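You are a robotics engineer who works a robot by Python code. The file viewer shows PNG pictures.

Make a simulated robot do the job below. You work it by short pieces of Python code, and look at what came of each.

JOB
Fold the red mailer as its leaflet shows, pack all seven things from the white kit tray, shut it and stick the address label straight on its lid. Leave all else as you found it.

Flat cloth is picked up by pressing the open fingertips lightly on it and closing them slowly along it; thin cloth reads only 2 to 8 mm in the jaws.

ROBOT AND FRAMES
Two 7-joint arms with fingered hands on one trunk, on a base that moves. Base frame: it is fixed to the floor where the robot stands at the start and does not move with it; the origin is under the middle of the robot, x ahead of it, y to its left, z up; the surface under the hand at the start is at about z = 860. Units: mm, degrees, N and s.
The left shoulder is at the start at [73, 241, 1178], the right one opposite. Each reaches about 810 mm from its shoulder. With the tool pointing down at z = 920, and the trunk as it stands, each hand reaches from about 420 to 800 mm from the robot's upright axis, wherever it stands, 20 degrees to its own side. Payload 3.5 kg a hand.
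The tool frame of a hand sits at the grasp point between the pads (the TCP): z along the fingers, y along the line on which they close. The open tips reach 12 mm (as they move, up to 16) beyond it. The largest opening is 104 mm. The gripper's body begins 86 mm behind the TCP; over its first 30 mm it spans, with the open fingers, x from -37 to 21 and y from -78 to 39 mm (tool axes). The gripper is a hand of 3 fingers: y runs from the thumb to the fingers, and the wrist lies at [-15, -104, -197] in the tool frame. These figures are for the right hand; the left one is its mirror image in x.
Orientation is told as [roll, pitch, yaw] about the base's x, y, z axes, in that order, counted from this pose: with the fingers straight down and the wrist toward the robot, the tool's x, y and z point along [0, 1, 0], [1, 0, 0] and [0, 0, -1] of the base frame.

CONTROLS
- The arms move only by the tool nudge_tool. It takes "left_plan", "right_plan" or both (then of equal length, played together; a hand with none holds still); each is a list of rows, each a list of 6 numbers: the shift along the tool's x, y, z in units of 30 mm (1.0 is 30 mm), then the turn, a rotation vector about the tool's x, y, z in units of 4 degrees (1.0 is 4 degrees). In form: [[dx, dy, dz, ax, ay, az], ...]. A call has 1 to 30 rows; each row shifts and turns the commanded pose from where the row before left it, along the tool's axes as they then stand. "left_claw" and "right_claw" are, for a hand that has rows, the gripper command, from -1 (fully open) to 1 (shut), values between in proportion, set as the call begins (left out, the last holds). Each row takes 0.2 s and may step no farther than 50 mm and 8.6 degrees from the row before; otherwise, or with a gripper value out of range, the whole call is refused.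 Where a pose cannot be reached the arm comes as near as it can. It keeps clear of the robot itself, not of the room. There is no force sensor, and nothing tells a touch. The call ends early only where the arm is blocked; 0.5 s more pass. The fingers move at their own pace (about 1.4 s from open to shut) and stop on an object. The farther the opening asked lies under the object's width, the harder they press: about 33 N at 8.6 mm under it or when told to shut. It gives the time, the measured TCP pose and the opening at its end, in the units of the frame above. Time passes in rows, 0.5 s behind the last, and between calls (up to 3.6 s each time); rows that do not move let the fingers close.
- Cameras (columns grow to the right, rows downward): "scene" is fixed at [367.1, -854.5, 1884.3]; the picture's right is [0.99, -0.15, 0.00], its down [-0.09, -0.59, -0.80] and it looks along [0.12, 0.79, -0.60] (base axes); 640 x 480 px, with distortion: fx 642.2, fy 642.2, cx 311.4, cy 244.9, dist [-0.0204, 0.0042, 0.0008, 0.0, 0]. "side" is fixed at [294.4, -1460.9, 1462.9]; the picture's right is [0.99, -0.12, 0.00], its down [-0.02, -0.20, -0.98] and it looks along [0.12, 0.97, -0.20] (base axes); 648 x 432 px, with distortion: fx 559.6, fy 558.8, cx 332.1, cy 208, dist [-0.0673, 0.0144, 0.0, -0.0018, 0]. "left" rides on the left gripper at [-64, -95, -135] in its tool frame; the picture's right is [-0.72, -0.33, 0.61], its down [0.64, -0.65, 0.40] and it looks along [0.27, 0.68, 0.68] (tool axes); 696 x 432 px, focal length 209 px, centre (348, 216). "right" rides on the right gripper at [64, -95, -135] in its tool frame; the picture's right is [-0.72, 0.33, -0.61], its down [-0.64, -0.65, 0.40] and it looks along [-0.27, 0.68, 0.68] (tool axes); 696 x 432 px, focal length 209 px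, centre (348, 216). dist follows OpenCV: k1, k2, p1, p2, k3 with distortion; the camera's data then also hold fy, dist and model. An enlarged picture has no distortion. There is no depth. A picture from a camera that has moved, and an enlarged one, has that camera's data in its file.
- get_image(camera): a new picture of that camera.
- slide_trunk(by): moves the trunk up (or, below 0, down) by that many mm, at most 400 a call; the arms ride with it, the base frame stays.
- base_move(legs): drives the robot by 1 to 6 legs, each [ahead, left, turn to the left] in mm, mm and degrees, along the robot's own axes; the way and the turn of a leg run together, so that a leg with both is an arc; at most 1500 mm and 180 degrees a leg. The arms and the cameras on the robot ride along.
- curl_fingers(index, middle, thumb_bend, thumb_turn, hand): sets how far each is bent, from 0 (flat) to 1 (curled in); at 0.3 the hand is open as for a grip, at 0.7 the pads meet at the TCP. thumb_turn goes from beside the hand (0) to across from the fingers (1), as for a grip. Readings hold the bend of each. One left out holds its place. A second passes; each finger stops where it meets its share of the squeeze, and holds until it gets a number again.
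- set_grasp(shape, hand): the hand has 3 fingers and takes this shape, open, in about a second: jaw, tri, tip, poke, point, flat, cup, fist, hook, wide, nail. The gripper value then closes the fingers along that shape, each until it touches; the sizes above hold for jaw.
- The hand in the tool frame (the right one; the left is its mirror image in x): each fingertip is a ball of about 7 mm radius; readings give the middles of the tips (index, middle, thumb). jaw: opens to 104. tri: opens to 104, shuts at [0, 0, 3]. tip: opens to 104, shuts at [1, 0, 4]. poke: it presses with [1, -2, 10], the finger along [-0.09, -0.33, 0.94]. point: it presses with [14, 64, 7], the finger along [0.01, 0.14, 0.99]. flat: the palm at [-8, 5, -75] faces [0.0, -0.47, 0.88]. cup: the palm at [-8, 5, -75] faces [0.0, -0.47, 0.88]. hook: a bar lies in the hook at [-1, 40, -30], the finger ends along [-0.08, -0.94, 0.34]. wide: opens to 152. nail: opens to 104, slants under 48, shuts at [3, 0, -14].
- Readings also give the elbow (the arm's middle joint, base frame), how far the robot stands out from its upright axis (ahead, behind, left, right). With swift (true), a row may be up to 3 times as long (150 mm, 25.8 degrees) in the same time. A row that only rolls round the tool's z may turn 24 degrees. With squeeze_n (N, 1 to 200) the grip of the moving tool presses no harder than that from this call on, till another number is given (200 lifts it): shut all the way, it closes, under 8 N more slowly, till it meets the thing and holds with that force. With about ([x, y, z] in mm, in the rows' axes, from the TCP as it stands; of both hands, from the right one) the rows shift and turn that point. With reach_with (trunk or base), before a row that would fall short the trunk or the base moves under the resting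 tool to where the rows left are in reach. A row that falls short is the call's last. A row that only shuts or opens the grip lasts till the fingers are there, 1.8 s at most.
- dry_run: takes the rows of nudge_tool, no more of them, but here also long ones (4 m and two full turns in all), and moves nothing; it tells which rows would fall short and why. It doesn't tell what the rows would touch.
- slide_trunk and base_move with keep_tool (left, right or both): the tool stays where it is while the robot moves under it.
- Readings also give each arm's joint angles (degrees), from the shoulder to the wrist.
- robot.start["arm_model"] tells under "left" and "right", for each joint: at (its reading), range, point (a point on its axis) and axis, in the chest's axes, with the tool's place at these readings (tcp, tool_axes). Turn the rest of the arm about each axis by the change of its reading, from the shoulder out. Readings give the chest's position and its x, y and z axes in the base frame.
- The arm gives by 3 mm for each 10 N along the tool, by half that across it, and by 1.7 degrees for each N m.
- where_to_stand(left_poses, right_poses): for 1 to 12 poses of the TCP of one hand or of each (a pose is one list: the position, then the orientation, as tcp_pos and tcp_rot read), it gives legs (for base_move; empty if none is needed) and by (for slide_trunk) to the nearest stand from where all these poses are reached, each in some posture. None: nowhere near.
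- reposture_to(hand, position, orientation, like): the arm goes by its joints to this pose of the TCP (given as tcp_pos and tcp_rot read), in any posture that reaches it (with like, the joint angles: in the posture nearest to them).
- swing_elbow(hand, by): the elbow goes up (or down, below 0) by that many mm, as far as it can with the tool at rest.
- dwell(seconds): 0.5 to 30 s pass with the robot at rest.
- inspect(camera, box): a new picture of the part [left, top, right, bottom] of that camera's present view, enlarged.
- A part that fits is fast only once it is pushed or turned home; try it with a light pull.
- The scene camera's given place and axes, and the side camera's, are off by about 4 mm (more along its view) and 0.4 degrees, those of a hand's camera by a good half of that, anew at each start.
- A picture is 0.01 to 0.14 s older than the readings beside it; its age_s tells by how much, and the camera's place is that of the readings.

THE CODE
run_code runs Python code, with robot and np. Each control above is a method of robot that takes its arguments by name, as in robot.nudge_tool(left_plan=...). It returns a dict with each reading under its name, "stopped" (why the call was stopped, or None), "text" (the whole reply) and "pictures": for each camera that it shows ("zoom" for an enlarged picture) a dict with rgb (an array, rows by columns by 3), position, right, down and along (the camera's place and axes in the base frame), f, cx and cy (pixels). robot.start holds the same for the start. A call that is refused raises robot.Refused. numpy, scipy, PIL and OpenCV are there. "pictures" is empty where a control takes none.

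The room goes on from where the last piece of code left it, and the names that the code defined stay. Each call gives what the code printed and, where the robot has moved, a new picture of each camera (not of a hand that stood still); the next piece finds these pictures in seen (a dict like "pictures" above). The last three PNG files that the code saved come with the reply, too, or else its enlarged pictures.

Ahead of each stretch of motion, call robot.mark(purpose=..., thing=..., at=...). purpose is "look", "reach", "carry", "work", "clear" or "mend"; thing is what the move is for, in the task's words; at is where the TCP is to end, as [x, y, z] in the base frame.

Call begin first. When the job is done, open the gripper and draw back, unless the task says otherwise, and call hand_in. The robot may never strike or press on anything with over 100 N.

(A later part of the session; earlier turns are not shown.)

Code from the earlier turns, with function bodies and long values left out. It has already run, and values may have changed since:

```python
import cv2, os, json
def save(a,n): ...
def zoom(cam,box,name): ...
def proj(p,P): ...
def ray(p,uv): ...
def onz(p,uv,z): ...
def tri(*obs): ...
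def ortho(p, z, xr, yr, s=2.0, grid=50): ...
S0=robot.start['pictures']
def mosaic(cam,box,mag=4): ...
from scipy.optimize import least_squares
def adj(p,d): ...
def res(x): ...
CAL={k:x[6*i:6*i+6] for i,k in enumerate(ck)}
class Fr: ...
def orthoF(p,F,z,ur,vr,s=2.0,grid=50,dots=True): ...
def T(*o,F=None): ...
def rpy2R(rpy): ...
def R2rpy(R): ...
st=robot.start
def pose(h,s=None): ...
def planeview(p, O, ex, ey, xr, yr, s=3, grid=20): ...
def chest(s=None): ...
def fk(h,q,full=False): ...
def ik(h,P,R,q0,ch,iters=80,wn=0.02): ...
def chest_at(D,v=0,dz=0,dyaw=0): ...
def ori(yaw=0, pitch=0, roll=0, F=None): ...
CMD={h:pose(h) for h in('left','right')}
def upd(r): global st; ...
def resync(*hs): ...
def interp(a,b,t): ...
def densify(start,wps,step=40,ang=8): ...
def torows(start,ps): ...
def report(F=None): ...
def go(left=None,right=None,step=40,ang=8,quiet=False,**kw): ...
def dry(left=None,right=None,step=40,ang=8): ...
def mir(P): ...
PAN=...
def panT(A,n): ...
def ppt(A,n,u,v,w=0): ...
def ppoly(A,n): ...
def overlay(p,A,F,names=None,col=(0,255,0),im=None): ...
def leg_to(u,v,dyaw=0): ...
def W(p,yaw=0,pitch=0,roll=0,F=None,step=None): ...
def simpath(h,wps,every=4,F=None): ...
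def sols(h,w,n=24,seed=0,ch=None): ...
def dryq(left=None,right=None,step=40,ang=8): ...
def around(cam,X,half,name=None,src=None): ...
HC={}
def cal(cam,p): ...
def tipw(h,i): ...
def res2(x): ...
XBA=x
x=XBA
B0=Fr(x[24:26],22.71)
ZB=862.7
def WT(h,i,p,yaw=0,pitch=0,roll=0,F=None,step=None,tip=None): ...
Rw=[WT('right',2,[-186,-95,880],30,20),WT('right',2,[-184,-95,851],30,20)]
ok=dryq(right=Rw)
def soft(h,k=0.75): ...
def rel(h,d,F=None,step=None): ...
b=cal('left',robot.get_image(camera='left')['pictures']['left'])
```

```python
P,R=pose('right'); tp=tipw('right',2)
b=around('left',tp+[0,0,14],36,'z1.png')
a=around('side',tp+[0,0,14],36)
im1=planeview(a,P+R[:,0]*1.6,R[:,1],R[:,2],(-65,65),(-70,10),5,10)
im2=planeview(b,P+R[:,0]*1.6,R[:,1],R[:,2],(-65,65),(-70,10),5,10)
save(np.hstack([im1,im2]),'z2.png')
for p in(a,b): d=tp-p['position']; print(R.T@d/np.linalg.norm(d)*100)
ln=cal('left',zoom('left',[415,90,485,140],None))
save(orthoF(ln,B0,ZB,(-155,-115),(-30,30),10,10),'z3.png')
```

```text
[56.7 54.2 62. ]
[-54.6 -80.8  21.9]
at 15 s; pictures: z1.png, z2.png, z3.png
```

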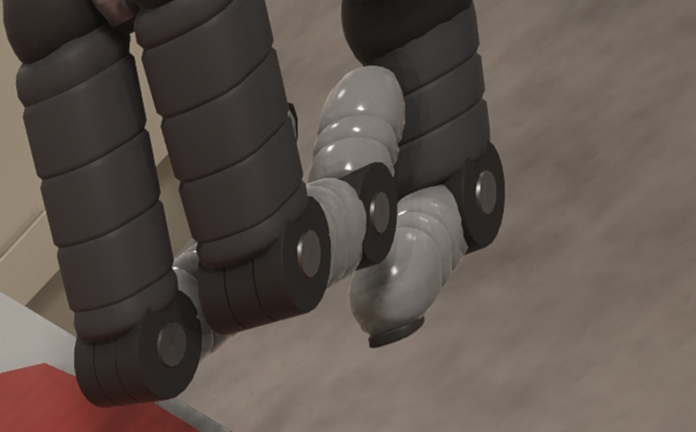

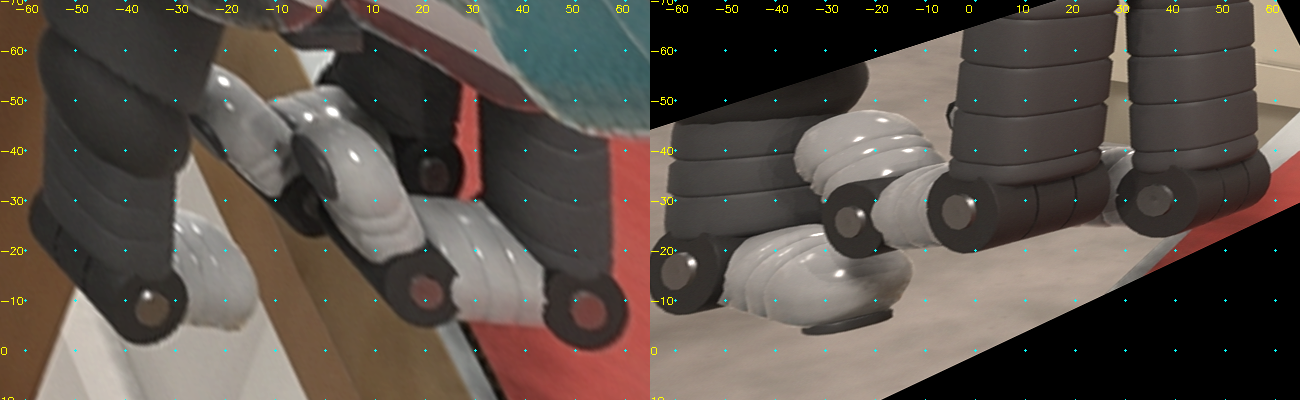

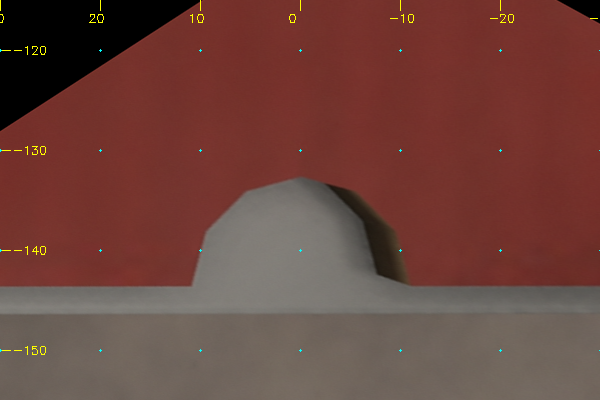

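```python
TH=np.array(st['right_fingertips'][2])
def RT(p,yaw,pitch,roll=0,F=None,step=None): return WT('right',2,p,yaw,pitch,roll,F,step,tip=TH)
robot.mark(purpose="reach",thing="front wall of the red mailer",at=[float(v) for v in RT([-143,0,868],0,-6)[0]])
Rw=[RT([-180,-75,885],22,14),RT([-150,-10,885],2,-4),RT([-144,0,874],0,-6,step=10)]
if dryq(right=Rw):
    r=go(right=Rw,step=25); soft('right')
    r=go(right=[RT([-143,0,867.8],0,-6,step=3)]); print(st['right_fingertips'][2])
    b=around('left',tipw('right',2),36,'z1.png',src=robot.get_image(camera='left')['pictures'])
```

```text
every row is in reach
left tcp [-10.4  75.  870.9] err [0.6 0.  2.4] [ 0.3 -0.4 -0.3] w 100.0 tips [ -6.2  16.3 870. ] [ -1.9  80.2 919. ] [-16.5 133.9 869.9] q [ 44  19 -45  76  68 -72 -55]
right tcp [-123.5    0.9  858. ] err [0.1 2.5 1.1] [-0.  -0.2 -0. ] w 14.1 tips [-133.6    5.9  901.8] [-122.3   -7.7  905.7] [-144.     2.5  875.1] q [ 58  16 -96 108  21 -90  97]
left tcp [-11.6  75.8 871.2] err [-0.6  0.8  2.7] [ 0.2 -0.1 -0. ] w 97.2 tips [ -7.1  17.  870.4] [ -2.9  81.1 919.3] [-17.1 137.6 870.5] q [ 44  19 -45  76  68 -72 -54]
right tcp [-123.7   -1.7  849.5] err [-1.1 -0.1 -1.2] [0.4 0.3 0.1] w 13.8 tips [-133.5    3.   893.5] [-122.   -10.6  897.1] [-144.    -0.2  866.7] q [ 58  17 -96 107  20 -88  96]
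[1.6, -22.1, -14.9]
at 19 s; pictures: scene, right, left, side, z1.png
```

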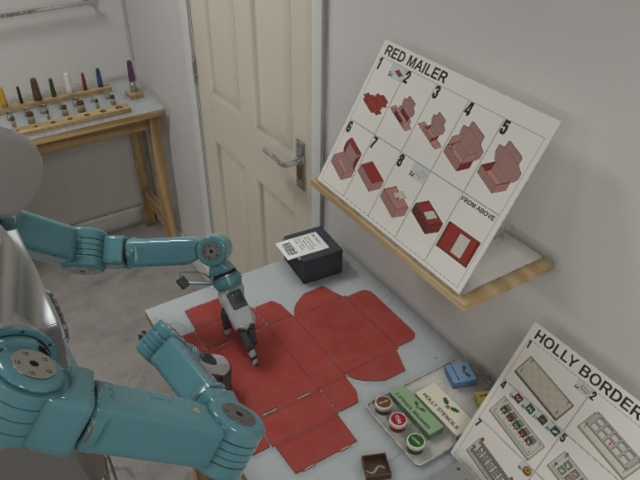

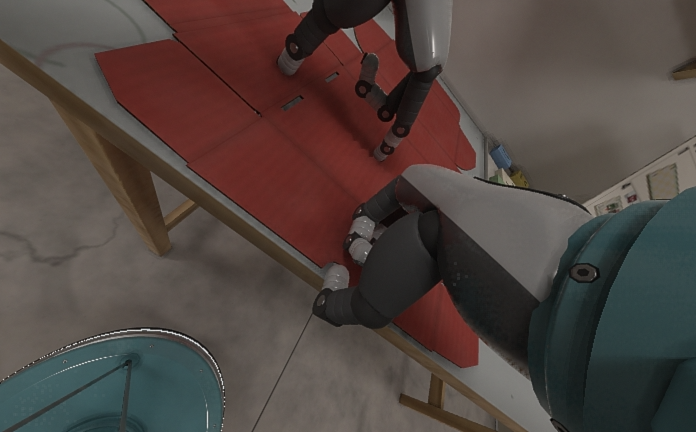

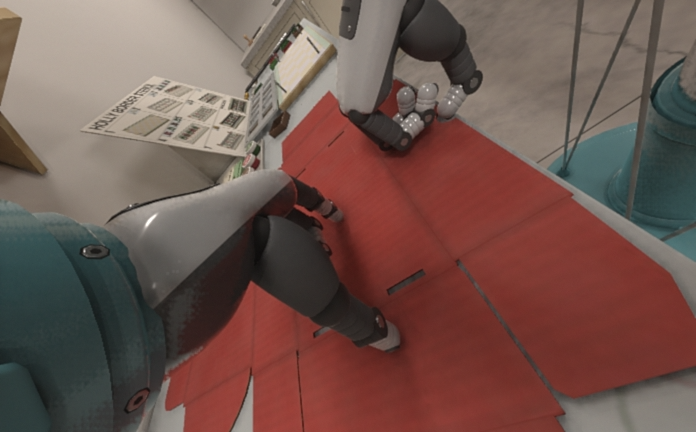

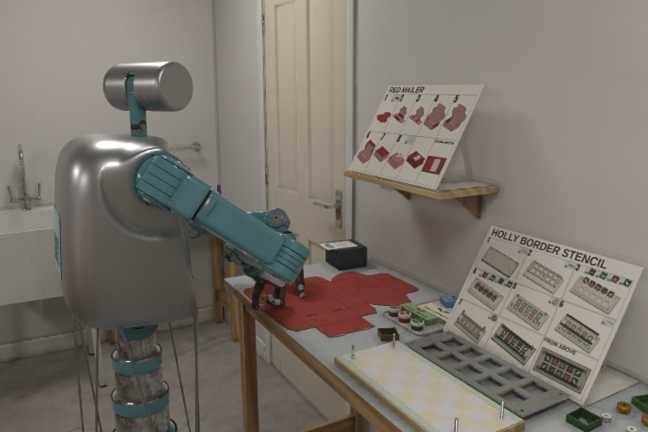

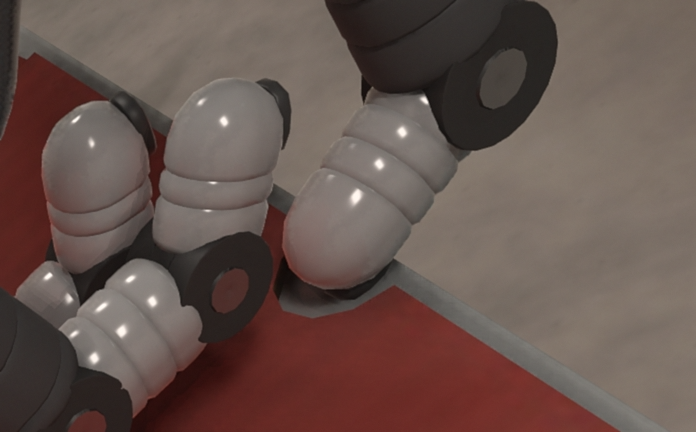

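```python
robot.mark(purpose="work",thing="front wall of the red mailer",at=[float(v) for v in RT([-100,-20,920],0,0)[0]])
r=go(right=[RT([-141,0,866.3],0,-6,step=3),RT([-132.5,0,866.3],0,-6,step=3)]); print(st['right_fingertips'][2],st['left_fingertips'])
src=robot.get_image(camera='left')['pictures']
b=around('left',tipw('right',2),36,'z1.png',src=src)
c=around('right',tipw('right',2),50,'z2.png',src=robot.get_image(camera='right')['pictures'])
```

```text
left tcp [-10.9  73.7 872.6] err [ 0.1 -1.3  4.1] [-0.5 -0.3 -0.1] w 88.2 tips [ -7.2  25.2 868.5] [ -2.4  79.6 920.7] [-15.9 131.5 869.3] q [ 43  19 -44  76  69 -71 -55]
right tcp [-115.8   -1.3  849.5] err [-3.7  0.3  0.3] [0.4 0.4 0.1] w 14.4 tips [-125.4    3.4  893.5] [-114.   -10.2  897.1] [-138.3    0.5  867.5] q [ 58  17 -96 106  21 -87  95]
[2.0, -24.4, -15.4] [[-0.5, 48.6, 5.0], [9.2, -4.2, -48.1], [-0.1, -58.1, 2.2]]
at 22 s; pictures: scene, right, side, z1.png, z2.png
```

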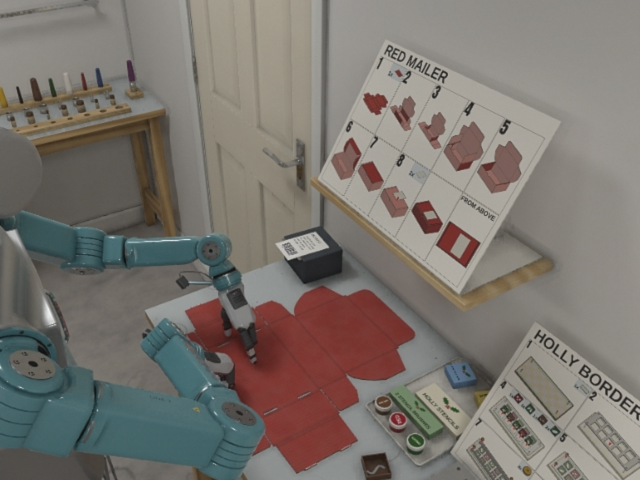

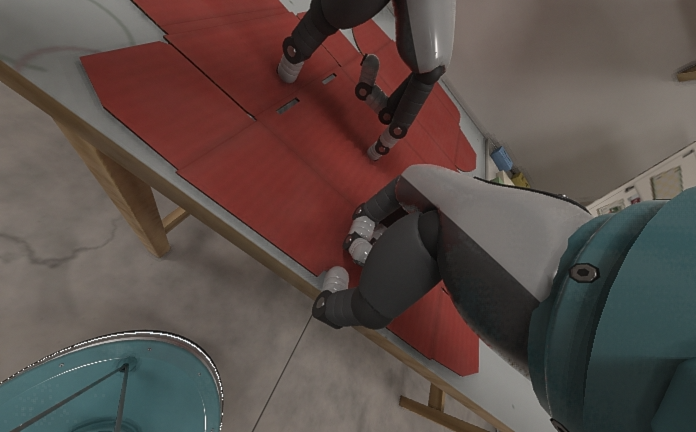

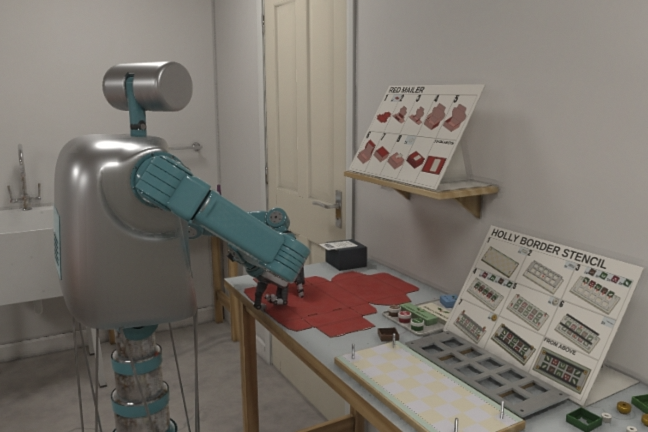

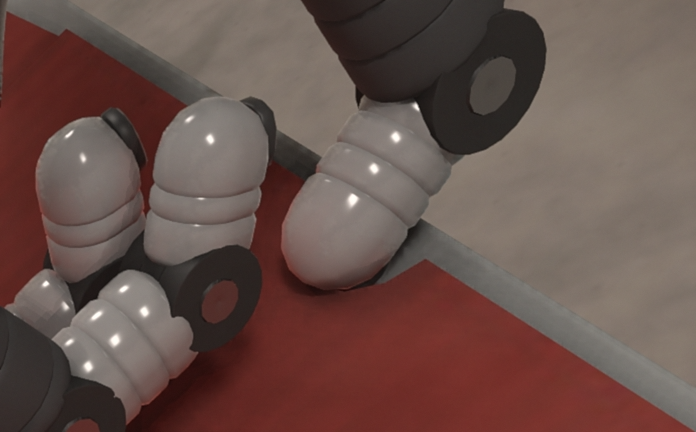

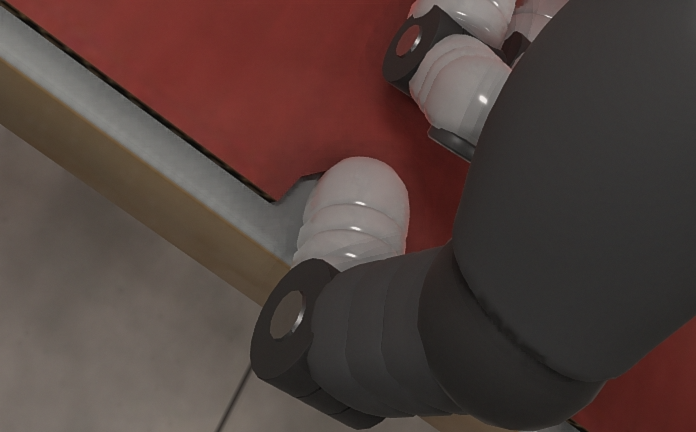

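```python
r=go(left=[CMD['left']],left_claw=-1.0,right=[RT([-131.5,0,879],0,-6,step=3)]); print(st['right_fingertips'][2],st['left_fingertips'])
b=around('left',tipw('right',2),50,'z1.png',src=robot.get_image(camera='left')['pictures'])
```

```text
left tcp [ -9.6  74.5 874. ] err [ 1.4 -0.5  5.5] [-0.7 -0.3 -0.2] w 86.1 tips [ -7.2  27.  870.6] [ -1.   80.5 922. ] [-15.1 129.7 870.9] q [ 43  19 -44  76  69 -71 -55]
right tcp [-110.3   -2.8  861.3] err [ 0.8 -1.2 -0.6] [ 0.4  0.2 -0.1] w 14.1 tips [-120.1    1.9  905.3] [-108.8  -11.8  908.9] [-132.3   -0.4  879.2] q [ 60  17 -96 107  23 -88  96]
[2.5, -23.8, -15.4] [[-1.6, 47.4, 4.5], [9.2, -4.2, -48.1], [-0.9, -55.6, 1.8]]
at 26 s; pictures: scene, right, side, z1.png
```

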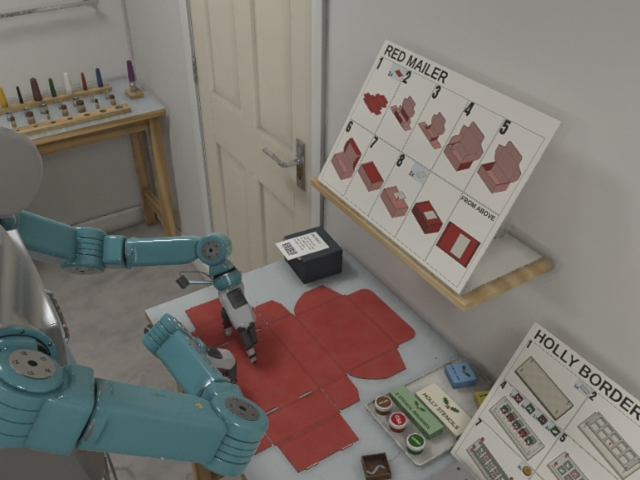

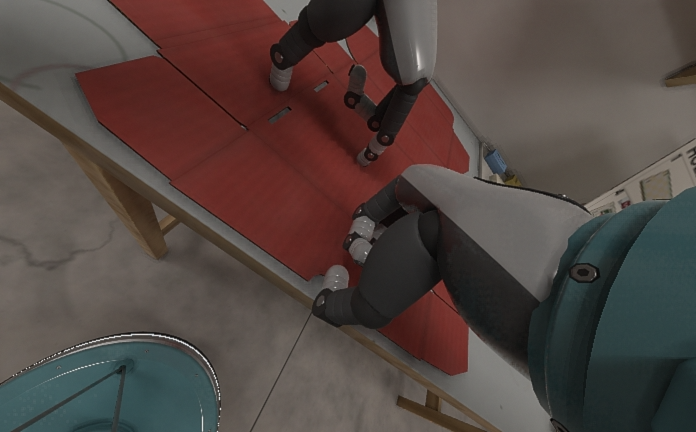

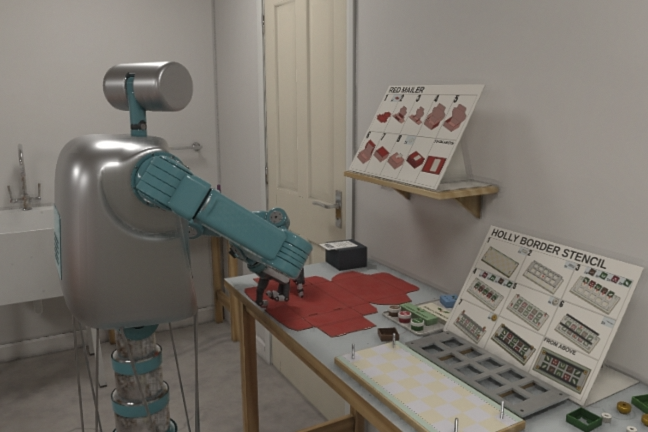

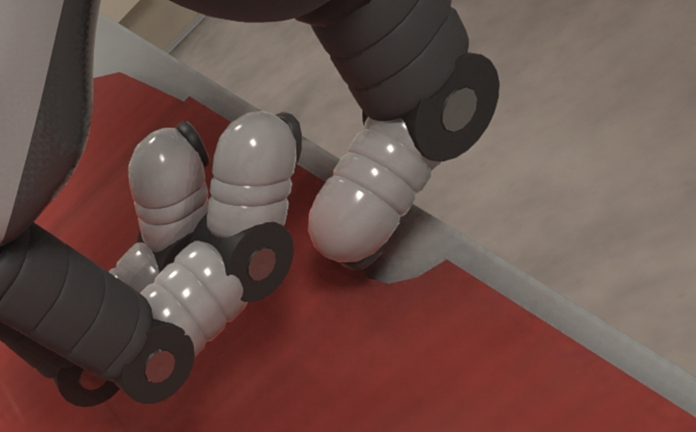

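```python
from scipy.ndimage import map_coordinates, gaussian_filter
def redness(rgb):
    a=rgb.astype(np.float32)+6; return gaussian_filter((a[...,0]-a[...,1])/(a[...,0]+a[...,1]),0.7)
def edgepts(names,ds=6):
    out=[]
    for n in names:
        P=np.array(PAN[n][3],float); c=P.mean(0)
        for a,b in zip(P,np.roll(P,-1,0)):
            L=np.linalg.norm(b-a)
            if L<8: continue
            nn=np.array([(b-a)[1],-(b-a)[0]])/L
            if nn@((a+b)/2-c)<0: nn=-nn
            for t in np.arange(3,L-2,ds): out.append((n,a+(b-a)*t/L,nn))
    return out
def fitbox(pics,A,F,names=None,free=(),pose_free=True,rng=(14,7,4),w=1.4,thr=0.2,verbose=True):
    E=edgepts(names or list(PAN)); Rm=[redness(p['rgb']) for p in pics]
    free=list(free); x=np.r_[F.c[:2],F.yaw,[A.get(k,0) for k in free]].astype(float); xi=x.copy()
    nm=np.array([e[0] for e in E]); Pl=np.array([[*e[1],w] for e in E]); Nl=np.array([[*e[2],0] for e in E])
    def world(x):
        A2=dict(A); A2.update(zip(free,x[3:])); F2=Fr(x[:2],x[2]); X=np.zeros_like(Pl); N=np.zeros_like(Pl)
        for n in set(nm):
            R,t=panT(A2,n); m=nm==n; X[m]=Pl[m]@R.T+t; N[m]=Nl[m]@R.T
        return F2.w(X),N@F2.R.T,A2,F2
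    for rg_ in rng:
        X,N,_,_=world(x); Mt_=[]
        s_=np.arange(-rg_,rg_+.01,0.2)
        for p,rm in zip(pics,Rm):
            Q=X[:,None,:]+s_[None,:,None]*N[:,None,:]; uv=proj(p,Q); h,w_=rm.shape
            val=map_coordinates(rm,[uv[...,1],uv[...,0]],order=1,cval=np.nan)
            ok=[];tg=[];nr=[]
            for i in range(len(X)):
                v=val[i]
                if np.isnan(v).any() or (X[i]-p['position'])@p['along']<10: continue
                c=np.where((v[:-1]>thr)&(v[1:]<=thr))[0]
                if len(c)!=1 or v[0]<thr or v[-1]>thr: continue
                tn=proj(p,X[i]+np.cross(N[i],[0,0,1.]) if False else X[i]); d=uv[i,-1]-uv[i,0]
                sc_=np.linalg.norm(d)/(2*rg_)
                if sc_<0.15: continue
                ok.append(i); tg.append(uv[i,c[0]]); nr.append(d/np.linalg.norm(d)/sc_)
            Mt_.append((np.array(ok,int),np.array(tg).reshape(-1,2),np.array(nr).reshape(-1,2)))
        def rs(x):
            X,_,_,_=world(x)
            return np.concatenate([((proj(p,X[o])-t)*n).sum(1) for p,(o,t,n) in zip(pics,Mt_)]+[(x[:3]-xi[:3])*(0.02 if pose_free else 50),(x[3:]-xi[3:])*0.01])
        s=least_squares(rs,x,loss='cauchy',f_scale=max(0.5,rg_/6)); x=s.x
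    _,_,A2,F2=world(x)
    if verbose: print('n',[len(m[0]) for m in Mt_],'med',np.round(np.median(np.abs(s.fun)),2),'centre',B0.l(F2.c)[:2],'dyaw %.2f'%(F2.yaw-B0.yaw),{k:round(A2[k],1) for k in free})
    return A2,F2
def shot(cam,box=None,name=None):
    if box is None: return cal(cam,robot.get_image(camera=cam)['pictures'][cam])
    return cal(cam,zoom(cam,box,name))
pc=shot('scene',[160,270,440,480]); pl=shot('left'); pr=shot('right')
A={}
_,BX=fitbox([pc],A,B0); _,_=fitbox([pl],A,BX); _,_=fitbox([pr],A,BX)
save(overlay(pc,A,BX),'z1.png')
```

```text
n [248] med 0.28 centre [2.3 1.3] dyaw 0.53 {}
n [132] med 0.96 centre [ 3.4 -0.1] dyaw 0.42 {}
n [157] med 0.72 centre [2.9 2.1] dyaw 0.76 {}
at 28 s; pictures: z1.png
```

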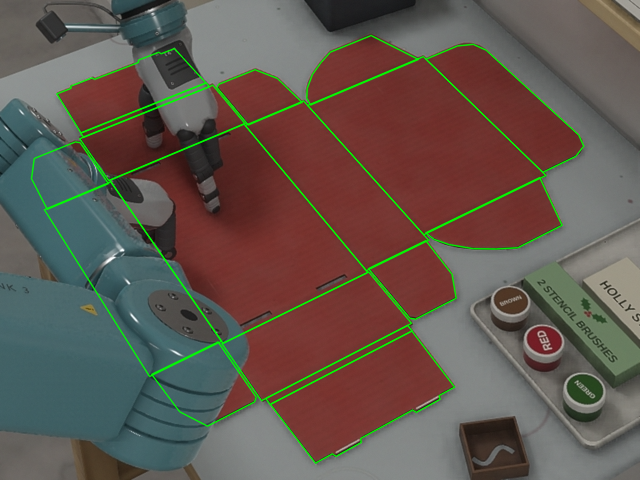

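```python
robot.mark(purpose="reach",thing="back edges of the mailer's side panels",at=[float(v) for v in B0.w([85,-228,868])])
r=go(left=[rel('left',[0,5,20]),W([35,150,925],-55)],right=[rel('right',[0,-5,25]),W([-60,-110,930],15,-6)],quiet=True)
soft('left'); soft('right')
r=upd(robot.set_grasp(shape='poke',hand='left')); r=upd(robot.set_grasp(shape='point',hand='right'))
print(st['left_fingertips'],st['left_bend'],st['right_fingertips'],st['right_bend'])
IL=np.array(st['left_fingertips'][0]); IR=np.array(st['right_fingertips'][0])
def LI(p,yaw,pitch=0,roll=0,F=None,step=None): return WT('left',0,p,yaw,pitch,roll,F,step,tip=IL)
def RI(p,yaw,pitch=0,roll=0,F=None,step=None): return WT('right',0,p,yaw,pitch,roll,F,step,tip=IR)
Lw=[LI([86,228,885],-30,5,F=BX)]; Rw=[RI([86,-228,885],30,-15,F=BX)]
if dryq(left=Lw+[LI([86,228,866],-30,5,F=BX),LI([-40,228,866],-30,5,F=BX)],right=Rw+[RI([86,-228,866],30,-15,F=BX),RI([-40,-228,866],30,-15,F=BX)]):
    r=go(left=Lw,right=Rw,left_claw=-1.0,right_claw=-1.0); soft('left',.6); soft('right',.6)
    print(st['left_fingertips'],st['right_fingertips'])
    a=around('side',tipw('right',0)+[0,0,70],50,'z1.png',src=S0)
```

```text
[[-1.9, 0.4, 2.9], [8.8, -2.3, -46.8], [-6.9, -3.4, -40.7]] [0.71, 0.93, 1.0, 1.0] [[13.9, 65.7, 0.4], [-10.1, -7.9, -50.9], [19.6, 33.8, -28.5]] [0.26, 0.96, 1.0, 0.6]
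every row is in reach
left tcp [ 88.5 233.4 886.7] err [ 1.9  1.4 -1.2] [ 0.1  0.  -0. ] w 0.0 tips [ 88.1 231.5 883.8] [ 87.3 244.1 933.1] [ 79.1 230.7 926.9] q [ 37  29 -30  79  47 -56 -13]
right tcp [  41.5 -267.9  902. ] err [-1.4  2.2 -0.4] [-0.1  0.1 -0. ] w 0.0 tips [  86.6 -224.5  884.5] [  54.1 -272.1  958.5] [  63.8 -234.2  921. ] q [ 76  47 -92  80  78 -51   6]
[[-1.9, 0.4, 2.9], [8.8, -2.3, -46.8], [-6.9, -3.4, -40.7]] [[14.5, 63.3, 1.0], [-10.0, -6.3, -56.8], [17.7, 30.1, -27.8]]
at 35 s; pictures: scene, right, left, side, z1.png
```

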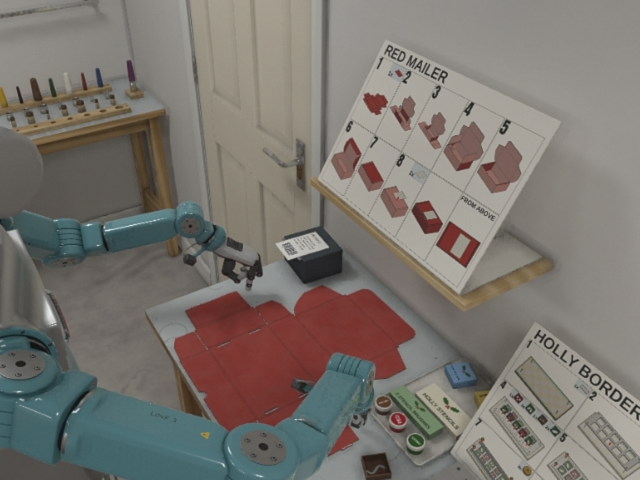

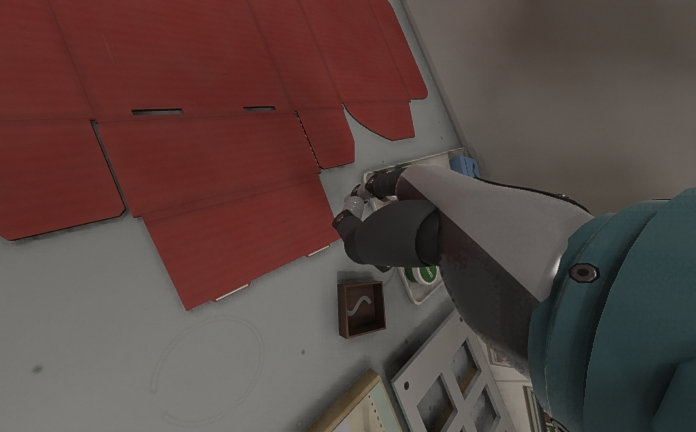

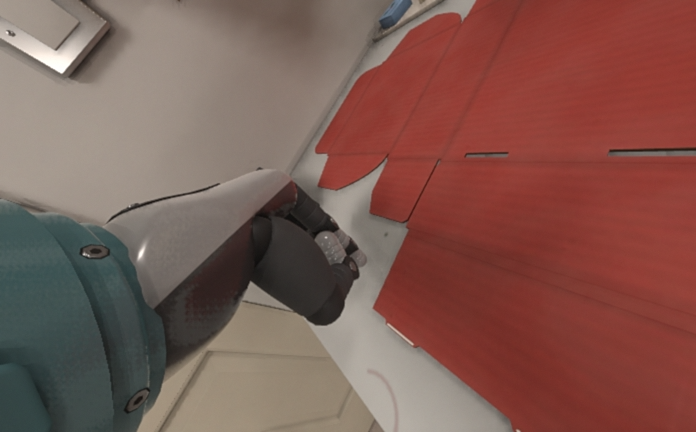

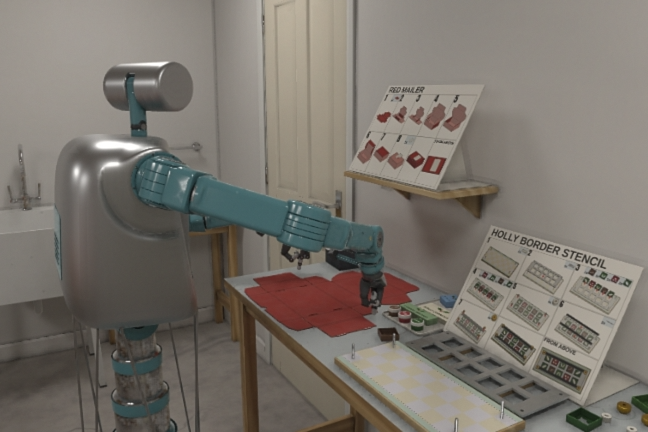

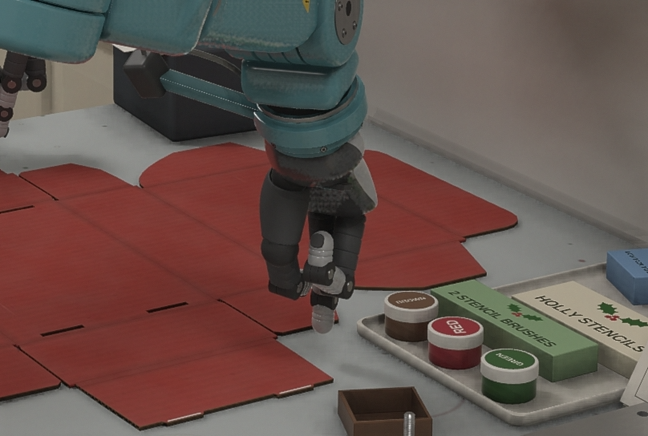

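```python
IR=np.array(st['right_fingertips'][0])
r=go(left=[LI([87,229,872],-30,5),LI([86,229,866.4],-30,5,step=3)],right=[RI([88,-227,872],30,-15),RI([87,-227,866.4],30,-15,step=3)])
robot.mark(purpose="work",thing="red mailer blank, drawn over the table's edge",at=[float(v) for v in B0.w([-35,-228,867])])
r=go(left=[LI([74,229,866.4],-30,5,step=6),LI([-25,229,866.4],-30,5,step=14),LI([-34.7,229,866.4],-30,5,step=5)],
     right=[RI([74,-227,866.4],30,-15,step=7),RI([-25,-227,866.4],30,-15,step=14),RI([-34.7,-227,866.4],30,-15,step=5)])
pc=shot('scene',[110,290,390,480]); pl=shot('left'); pr=shot('right')
_,BX=fitbox([pl,pr],A,Fr(B0.w([-110,1,0]),B0.yaw)); _=fitbox([pc],A,BX)
```

```text
left tcp [ 84.6 232.8 870.2] err [-1.8  1.8  0.9] [ 0.3  0.1 -0.1] w 0.0 tips [ 84.2 230.8 867.3] [ 83.5 243.4 916.7] [ 75.2 230.1 910.4] q [ 36  28 -30  77  48 -53 -15]
right tcp [  43.1 -272.2  882.5] err [ 1.5 -2.2 -1.2] [0.3 0.1 0. ] w 0.0 tips [  88.6 -229.7  866.6] [  55.6 -276.9  939. ] [  65.6 -238.9  901.7] q [ 73  46 -91  77  77 -49   5]
left tcp [-34.8 232.2 871.9] err [-0.5  1.3  2.6] [ 0.2 -0.   0.1] w 0.0 tips [-34.6 229.9 868.8] [-36.  242.9 918.4] [-44.3 229.6 912.1] q [ 14  40 -25 108  40 -55   0]
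right tcp [ -78.8 -273.9  882.8] err [ 1.3 -3.9 -0.9] [ 0.4 -0.2 -0.1] w 0.0 tips [ -33.4 -231.2  866.9] [ -66.6 -278.6  939.3] [ -56.3 -240.6  902.2] q [ 69  64 -95 110  59 -48  27]
n [172, 140] med 1.14 centre [-107.     2.6] dyaw -0.41 {}
n [253] med 0.46 centre [-106.4    1.6] dyaw -0.33 {}
at 39 s; pictures: scene, right, left, side, 151_zoom.png
```

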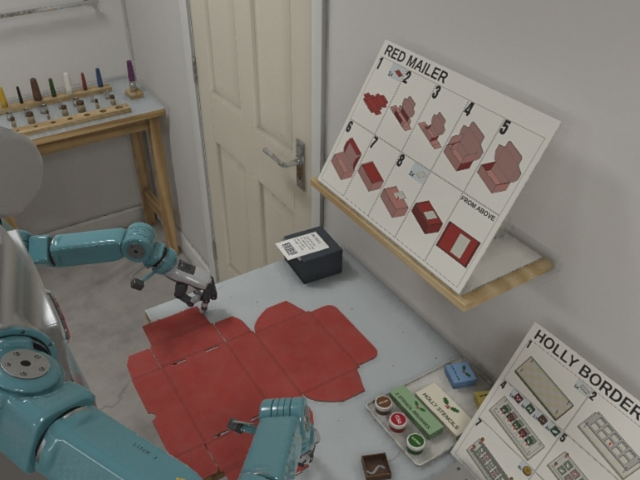

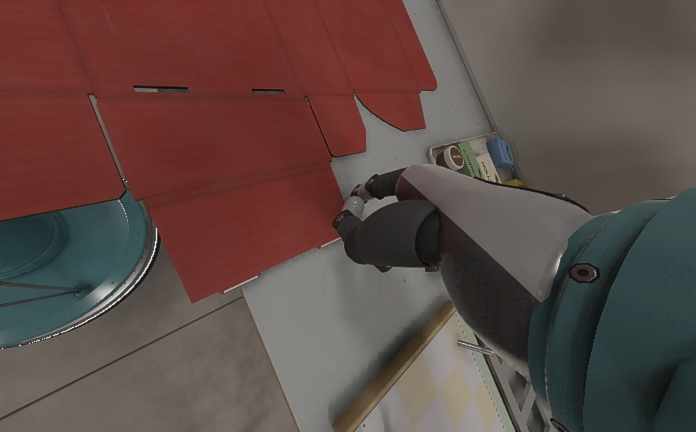

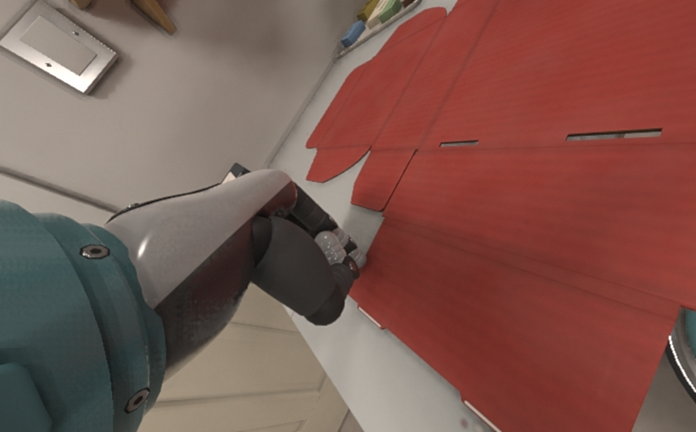

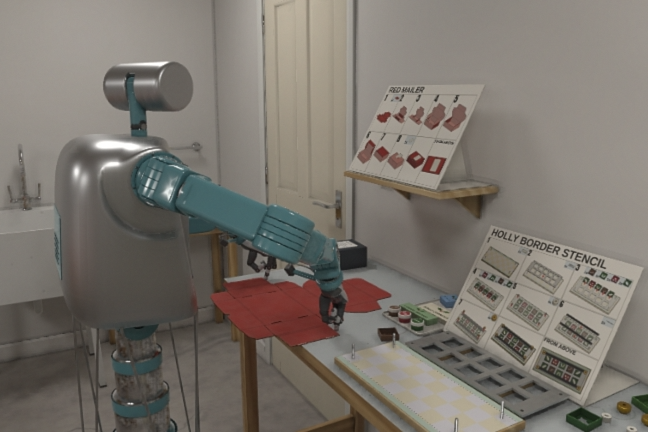

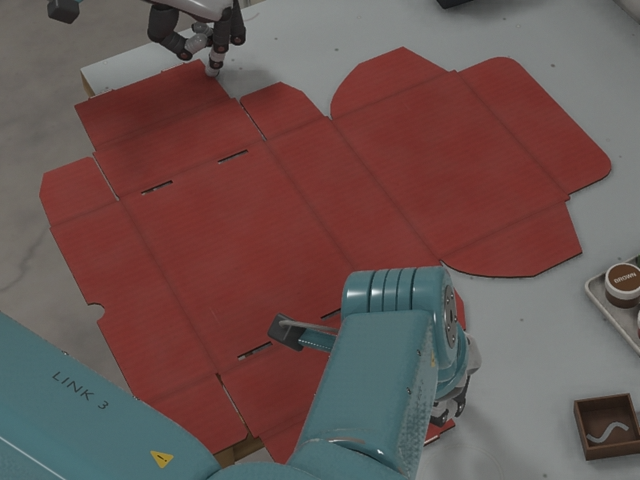

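```python
BX=Fr(B0.w([-106.7,2.1,0]),B0.yaw-0.37)
soft('right',0.5)
robot.mark(purpose="reach",thing="back wall of the red mailer",at=[float(v) for v in BX.w([140,-200,900])])
r=go(left=[LI([-30,229,885],-30,5),LI([-10,140,910],-45,8,F=BX),LI([-64,25,880],-60,10,F=BX)],
     right=[RI([-28,-229,890],30,-15),RI([-15,-235,925],20,-20),RI([0,-235,940],5,-25)])
soft('left',.3); soft('right',.3)
r=upd(robot.set_grasp(shape='flat',hand='right')); print(st['right_fingertips'],st['right_bend'])
P,R=pose('right'); src=robot.get_image(camera='side')['pictures']
a=around('side',P+R@np.array([0,30,-70]),55,'z1.png',src=src)
a=around('scene',P+R@np.array([0,30,-70]),60,'z2.png',src=S0)
```

```text
left tcp [-172.4   29.9  882.8] err [-3.1  0.6  0. ] [ 0.1  0.2 -0.1] w 0.0 tips [-173.2   29.4  880.6] [-169.7   43.2  928.5] [-183.4   35.4  922.3] q [ 11  29 -46 124  31 -59  -6]
right tcp [ -54.1 -253.8  966.2] err [ 1.4  0.6 -1.5] [-0.2  0.4 -0. ] w 96.1 tips [   0.3 -235.3  939.2] [ -34.6 -262.  1020.2] [ -16.6 -232.7  978.3] q [ 81  56 -90 107  71 -74  49]
[[12.3, 94.5, -24.0], [-11.1, 101.8, -16.5], [42.0, 55.6, -46.8]] [0.01, 0.03, 0.33, 0.1]
at 42 s; pictures: scene, right, left, side, z1.png, z2.png
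```

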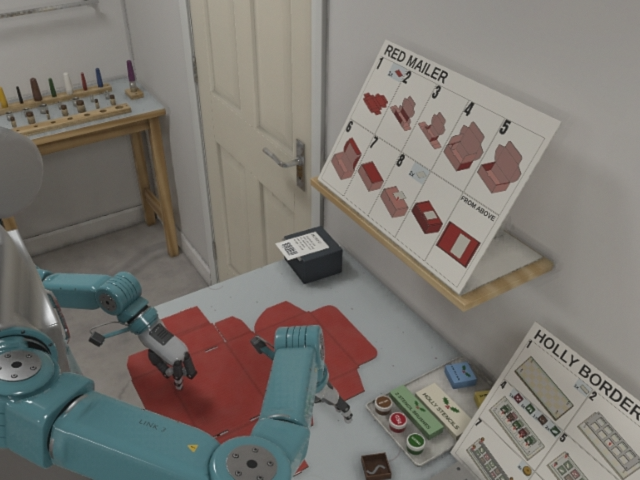

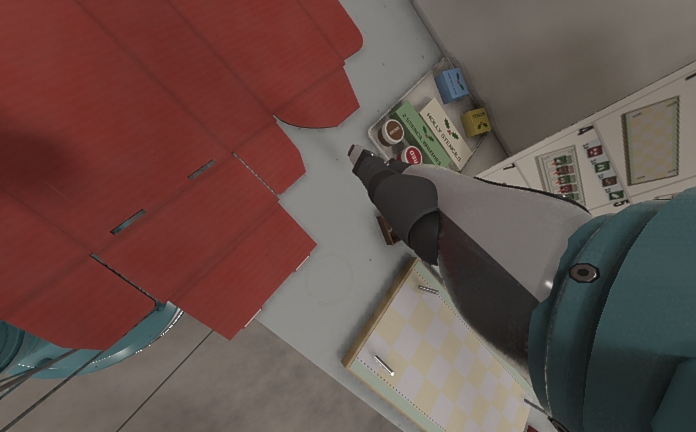

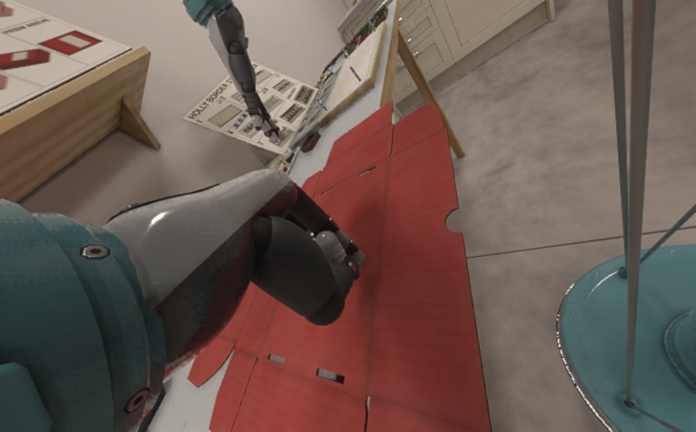

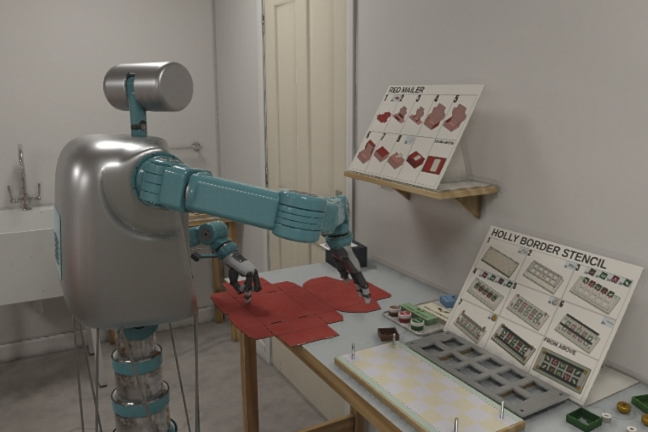

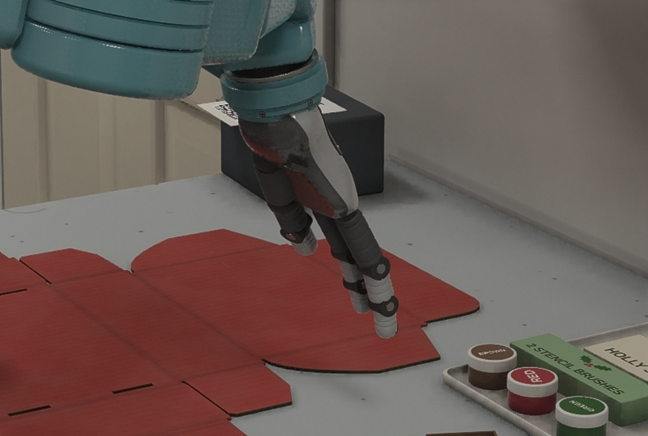

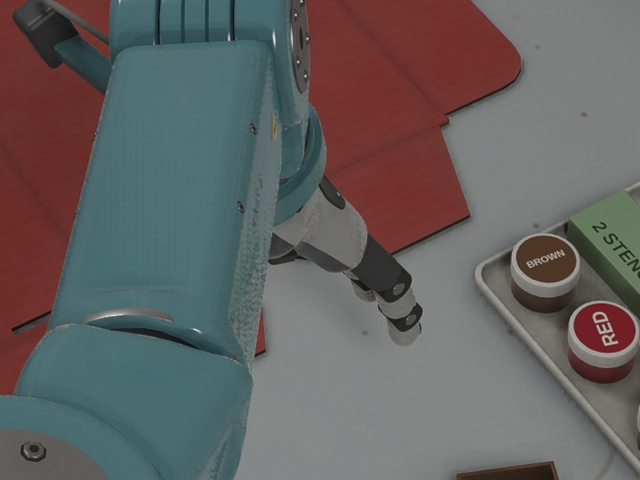

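```python
from scipy.optimize import brentq
def chain(M,T,L,bulge,c=0.7):
    M=np.array(M,float);T=np.array(T,float); d=np.linalg.norm(T-M)
    def pl(a): 
        an=np.array([0,a,a*(1+c)]); return np.cumsum(np.c_[np.array(L)*np.cos(an),np.array(L)*np.sin(an)],0)
    a=0 if d>=sum(L) else brentq(lambda a:np.linalg.norm(pl(a)[-1])-d,0,2.1) if np.linalg.norm(pl(2.1)[-1])<d else 2.1
    Q=pl(a); e=Q[-1]/np.linalg.norm(Q[-1]); al=Q@e*(d/np.linalg.norm(Q[-1])); pe=np.abs(Q@np.array([-e[1],e[0]]))
    ex=(T-M)/d; b=np.cross(ex,[bulge,0,0]); b/=np.linalg.norm(b)
    return [M]+[M+ex*x+b*y for x,y in zip(al,pe)]
def handsph(h,tips=None):
    tips=np.array(tips if tips is not None else st[h+'_fingertips'],float).copy()
    if h=='left': tips[:,0]*=-1
    S=[]
    def cap(a,b,r0,r1,nm):
        a=np.array(a,float);b=np.array(b,float); n=max(2,int(np.linalg.norm(b-a)/7)+1)
        for t in np.linspace(0,1,n): S.append((*(a+(b-a)*t),r0+(r1-r0)*t,nm))
    S.append((-15,-104,-197,48,'wrist')); cap((-15,-75,-159),(-15,-62,-142),33,33,'flange'); S.append((68,-102,-141,22,'cam')); cap((10,-75,-145),(60,-98,-141),7,7,'cam')
    cap((-16,-45,-120),(-15,22,-86),15,12,'palm'); cap((4,-42,-118),(10,20,-86),15,12,'palm'); S.append((-10,-45,-113,21,'palm'))
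    for nm,M,T,L,bg,rr in(('idx',(12,22,-83),tips[0],(46,27,21),1,(9.5,8.5,7.5,7)),('mid',(-12,26,-85),tips[1],(53,30,20),1,(9.5,8.5,7.5,7)),('thb',(10,-32,-92),tips[2],(42,36,22),-1,(13,12,8.5,7.5))):
        C=chain(M,T,L,bg,0.7 if nm!='thb' else 2.0) if nm!='thb' else chain(M,T,L,bg,0.9)
        for i in range(3): cap(C[i],C[i+1],rr[i],rr[i+1],nm+str(i))
    X=np.array([s[:4] for s in S],float)
    if h=='left': X[:,0]*=-1
    return X[:,:3],X[:,3],np.array([s[4] for s in S])
def polyd(Q,poly):
    poly=np.array(poly,float); a=poly; b=np.roll(poly,-1,0); ab=b-a
    q=Q[:,None,:2]-a[None]; t=np.clip((q*ab).sum(2)/(ab*ab).sum(1),0,1); d=np.linalg.norm(q-t[...,None]*ab,axis=2).min(1)
    y=Q[:,1][:,None]; x=Q[:,0][:,None]
    with np.errstate(all='ignore'): cr=((a[:,1]>y)!=(b[:,1]>y))&(x<(b[:,0]-a[:,0])*(y-a[:,1])/(b[:,1]-a[:,1])+a[:,0])
    d[cr.sum(1)%2==1]=0
    return np.hypot(d,Q[:,2])
OB={'table':((-147.6,392),(-1500,314),(780,860)),'wall':((392,600),(-1500,1500),(0,2500)),'shelf':((193,400),(-350,115),(1195,1500)),'disp':((227,345),(180,305),(860,937)),
'brownbox':((28,92),(-361,-298),(860,881)),'tray':((128,392),(-380,-196),(860,868)),'items':((135,375),(-360,-205),(860,886)),'board':((-135,215),(-900,-398),(860,880)),'bolts':((-115,35),(-440,-410),(860,917))}
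def obd(X,n):
    if n=='holly':
        nrm=np.array([-257,0,150.]);nrm/=np.linalg.norm(nrm); up=np.array([150,0,257.]);up/=np.linalg.norm(up); q=X-np.array([200,-374,863.])
        return np.sqrt(np.maximum(q@nrm,0)**2+np.maximum(q[:,1],0)**2+np.maximum(q@up-302,0)**2)
    b=np.array(OB[n],float); return np.linalg.norm(np.maximum(np.maximum(b[:,0]-X,X-b[:,1]),0),axis=1)
def clear(h,w,A=None,F=None,tips=None,other=None,thr=6,skip=()):
    X,r_,nm=handsph(h,tips); Xw=X@w[1].T+w[0]; out={}
    def add(n,d):
        d=d-r_
        for part in set(nm[d<thr]):
            if n not in skip: out[(n,part)]=round(float(d[nm==part].min()))
    Xt=B0.l(Xw)
    for n in list(OB)+['holly']: add(n,obd(Xt,n))
    if A is not None:
        Xb=(F or BX).l(Xw)
        for n in PAN:
            R,t=panT(A,n); add(n,polyd((Xb-t)@R,PAN[n][3])-1.4)
    if other is not None:
        h2='left' if h=='right' else 'right'; Y,r2,_=handsph(h2,other[1] if len(other)>1 else None); Yw=Y@other[0][1].T+other[0][0]
        add('other',(np.linalg.norm(Xw[:,None]-Yw[None],axis=2)-r2).min(1))
    return ' '.join('%s/%s:%d'%(k[0],k[1],v) for k,v in sorted(out.items()))
def drawhand(im,p,h,w=None,tips=None):
    X,r_,nm=handsph(h,tips); w=w or pose(h); Xw=X@w[1].T+w[0]; uv=proj(p,Xw); z=(Xw-p['position'])@p['along']
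    for q,rr,zz in zip(uv,r_,z):
        if zz>20: cv2.circle(im,(int(q[0]),int(q[1])),int(rr*p['f']/zz),(0,255,255),1)
    return im
upd(robot.get_image(camera='side')); print(st['right_fingertips'])
a=around('side',P+R@np.array([0,0,-100]),65,None,src=S0)
b=shot('left',[190,0,340,150])
save(np.hstack([drawhand(a['rgb'].copy(),a,'right'),drawhand(b['rgb'].copy(),b,'right')]),'z1.png')
FD=np.array([0,0.74,0.672]); FN=np.array([0,0.672,-0.74])
def aim(h,d,rho,F=None,fd=FD):
    # fingers along d (box axes); rho=0: thumb side up, +90: palm down, -90: palm up
    F=F or BX; d=np.array(d,float); d/=np.linalg.norm(d); up=np.array([0,0,1.])-d*d[2]; up/=np.linalg.norm(up)
    s=1 if h=='right' else -1
    dors0=np.cross(d,up)*s; c,sn=np.cos(np.radians(rho)),np.sin(np.radians(rho))
    dors=c*dors0+sn*up; x=np.cross(dors,d); fd=fd/np.linalg.norm(fd); fn=np.array([0,fd[2],-fd[1]])
    return F.R@np.c_[x,dors,d]@np.c_[[1,0,0],fn,fd].T
def dirv(head,slant): return np.array([np.cos(np.radians(head))*np.cos(np.radians(slant)),np.sin(np.radians(head))*np.cos(np.radians(slant)),-np.sin(np.radians(slant))])
MR=np.array([-11.1,101.8,-16.5])
def RF(p,head,slant,rho,F=None,step=None,tip=None):
    F=F or BX; R=aim('right',dirv(head,slant),rho,F); o=(F.w(p)-R@(MR if tip is None else tip),R)
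    return o if step is None else o+(step,)
for rho in(0,-45,-90):
    w=RF([150,-90,872],90,20,rho); print(rho,clear('right',w),[BX.l(w[0]+w[1]@np.array(t)) for t in st['right_fingertips']],BX.l(w[0]+w[1]@np.array([-15,-104,-197])))
```

```text
[[12.3, 94.5, -24.0], [-11.1, 101.8, -16.5], [42.0, 55.6, -46.8]]
Traceback (most recent call last):
  File "code35", line 64, in <module>
    save(np.hstack([drawhand(a['rgb'].copy(),a,'right'),drawhand(b['rgb'].copy(),b,'right')]),'z1.png')
         ~~~~~~~~~^^^^^^^^^^^^^^^^^^^^^^^^^^^^^^^^^^^^^^^^^^^^^^^^^^^^^^^^^^^^^^^^^^^^^^^^^^^
ValueError: all the input array dimensions except for the concatenation axis must match exactly, but along dimension 0, the array at index 0 has size 436 and the array at index 1 has size 432
at 42 s; pictures: 162_zoom.png, 163_zoom.png
```

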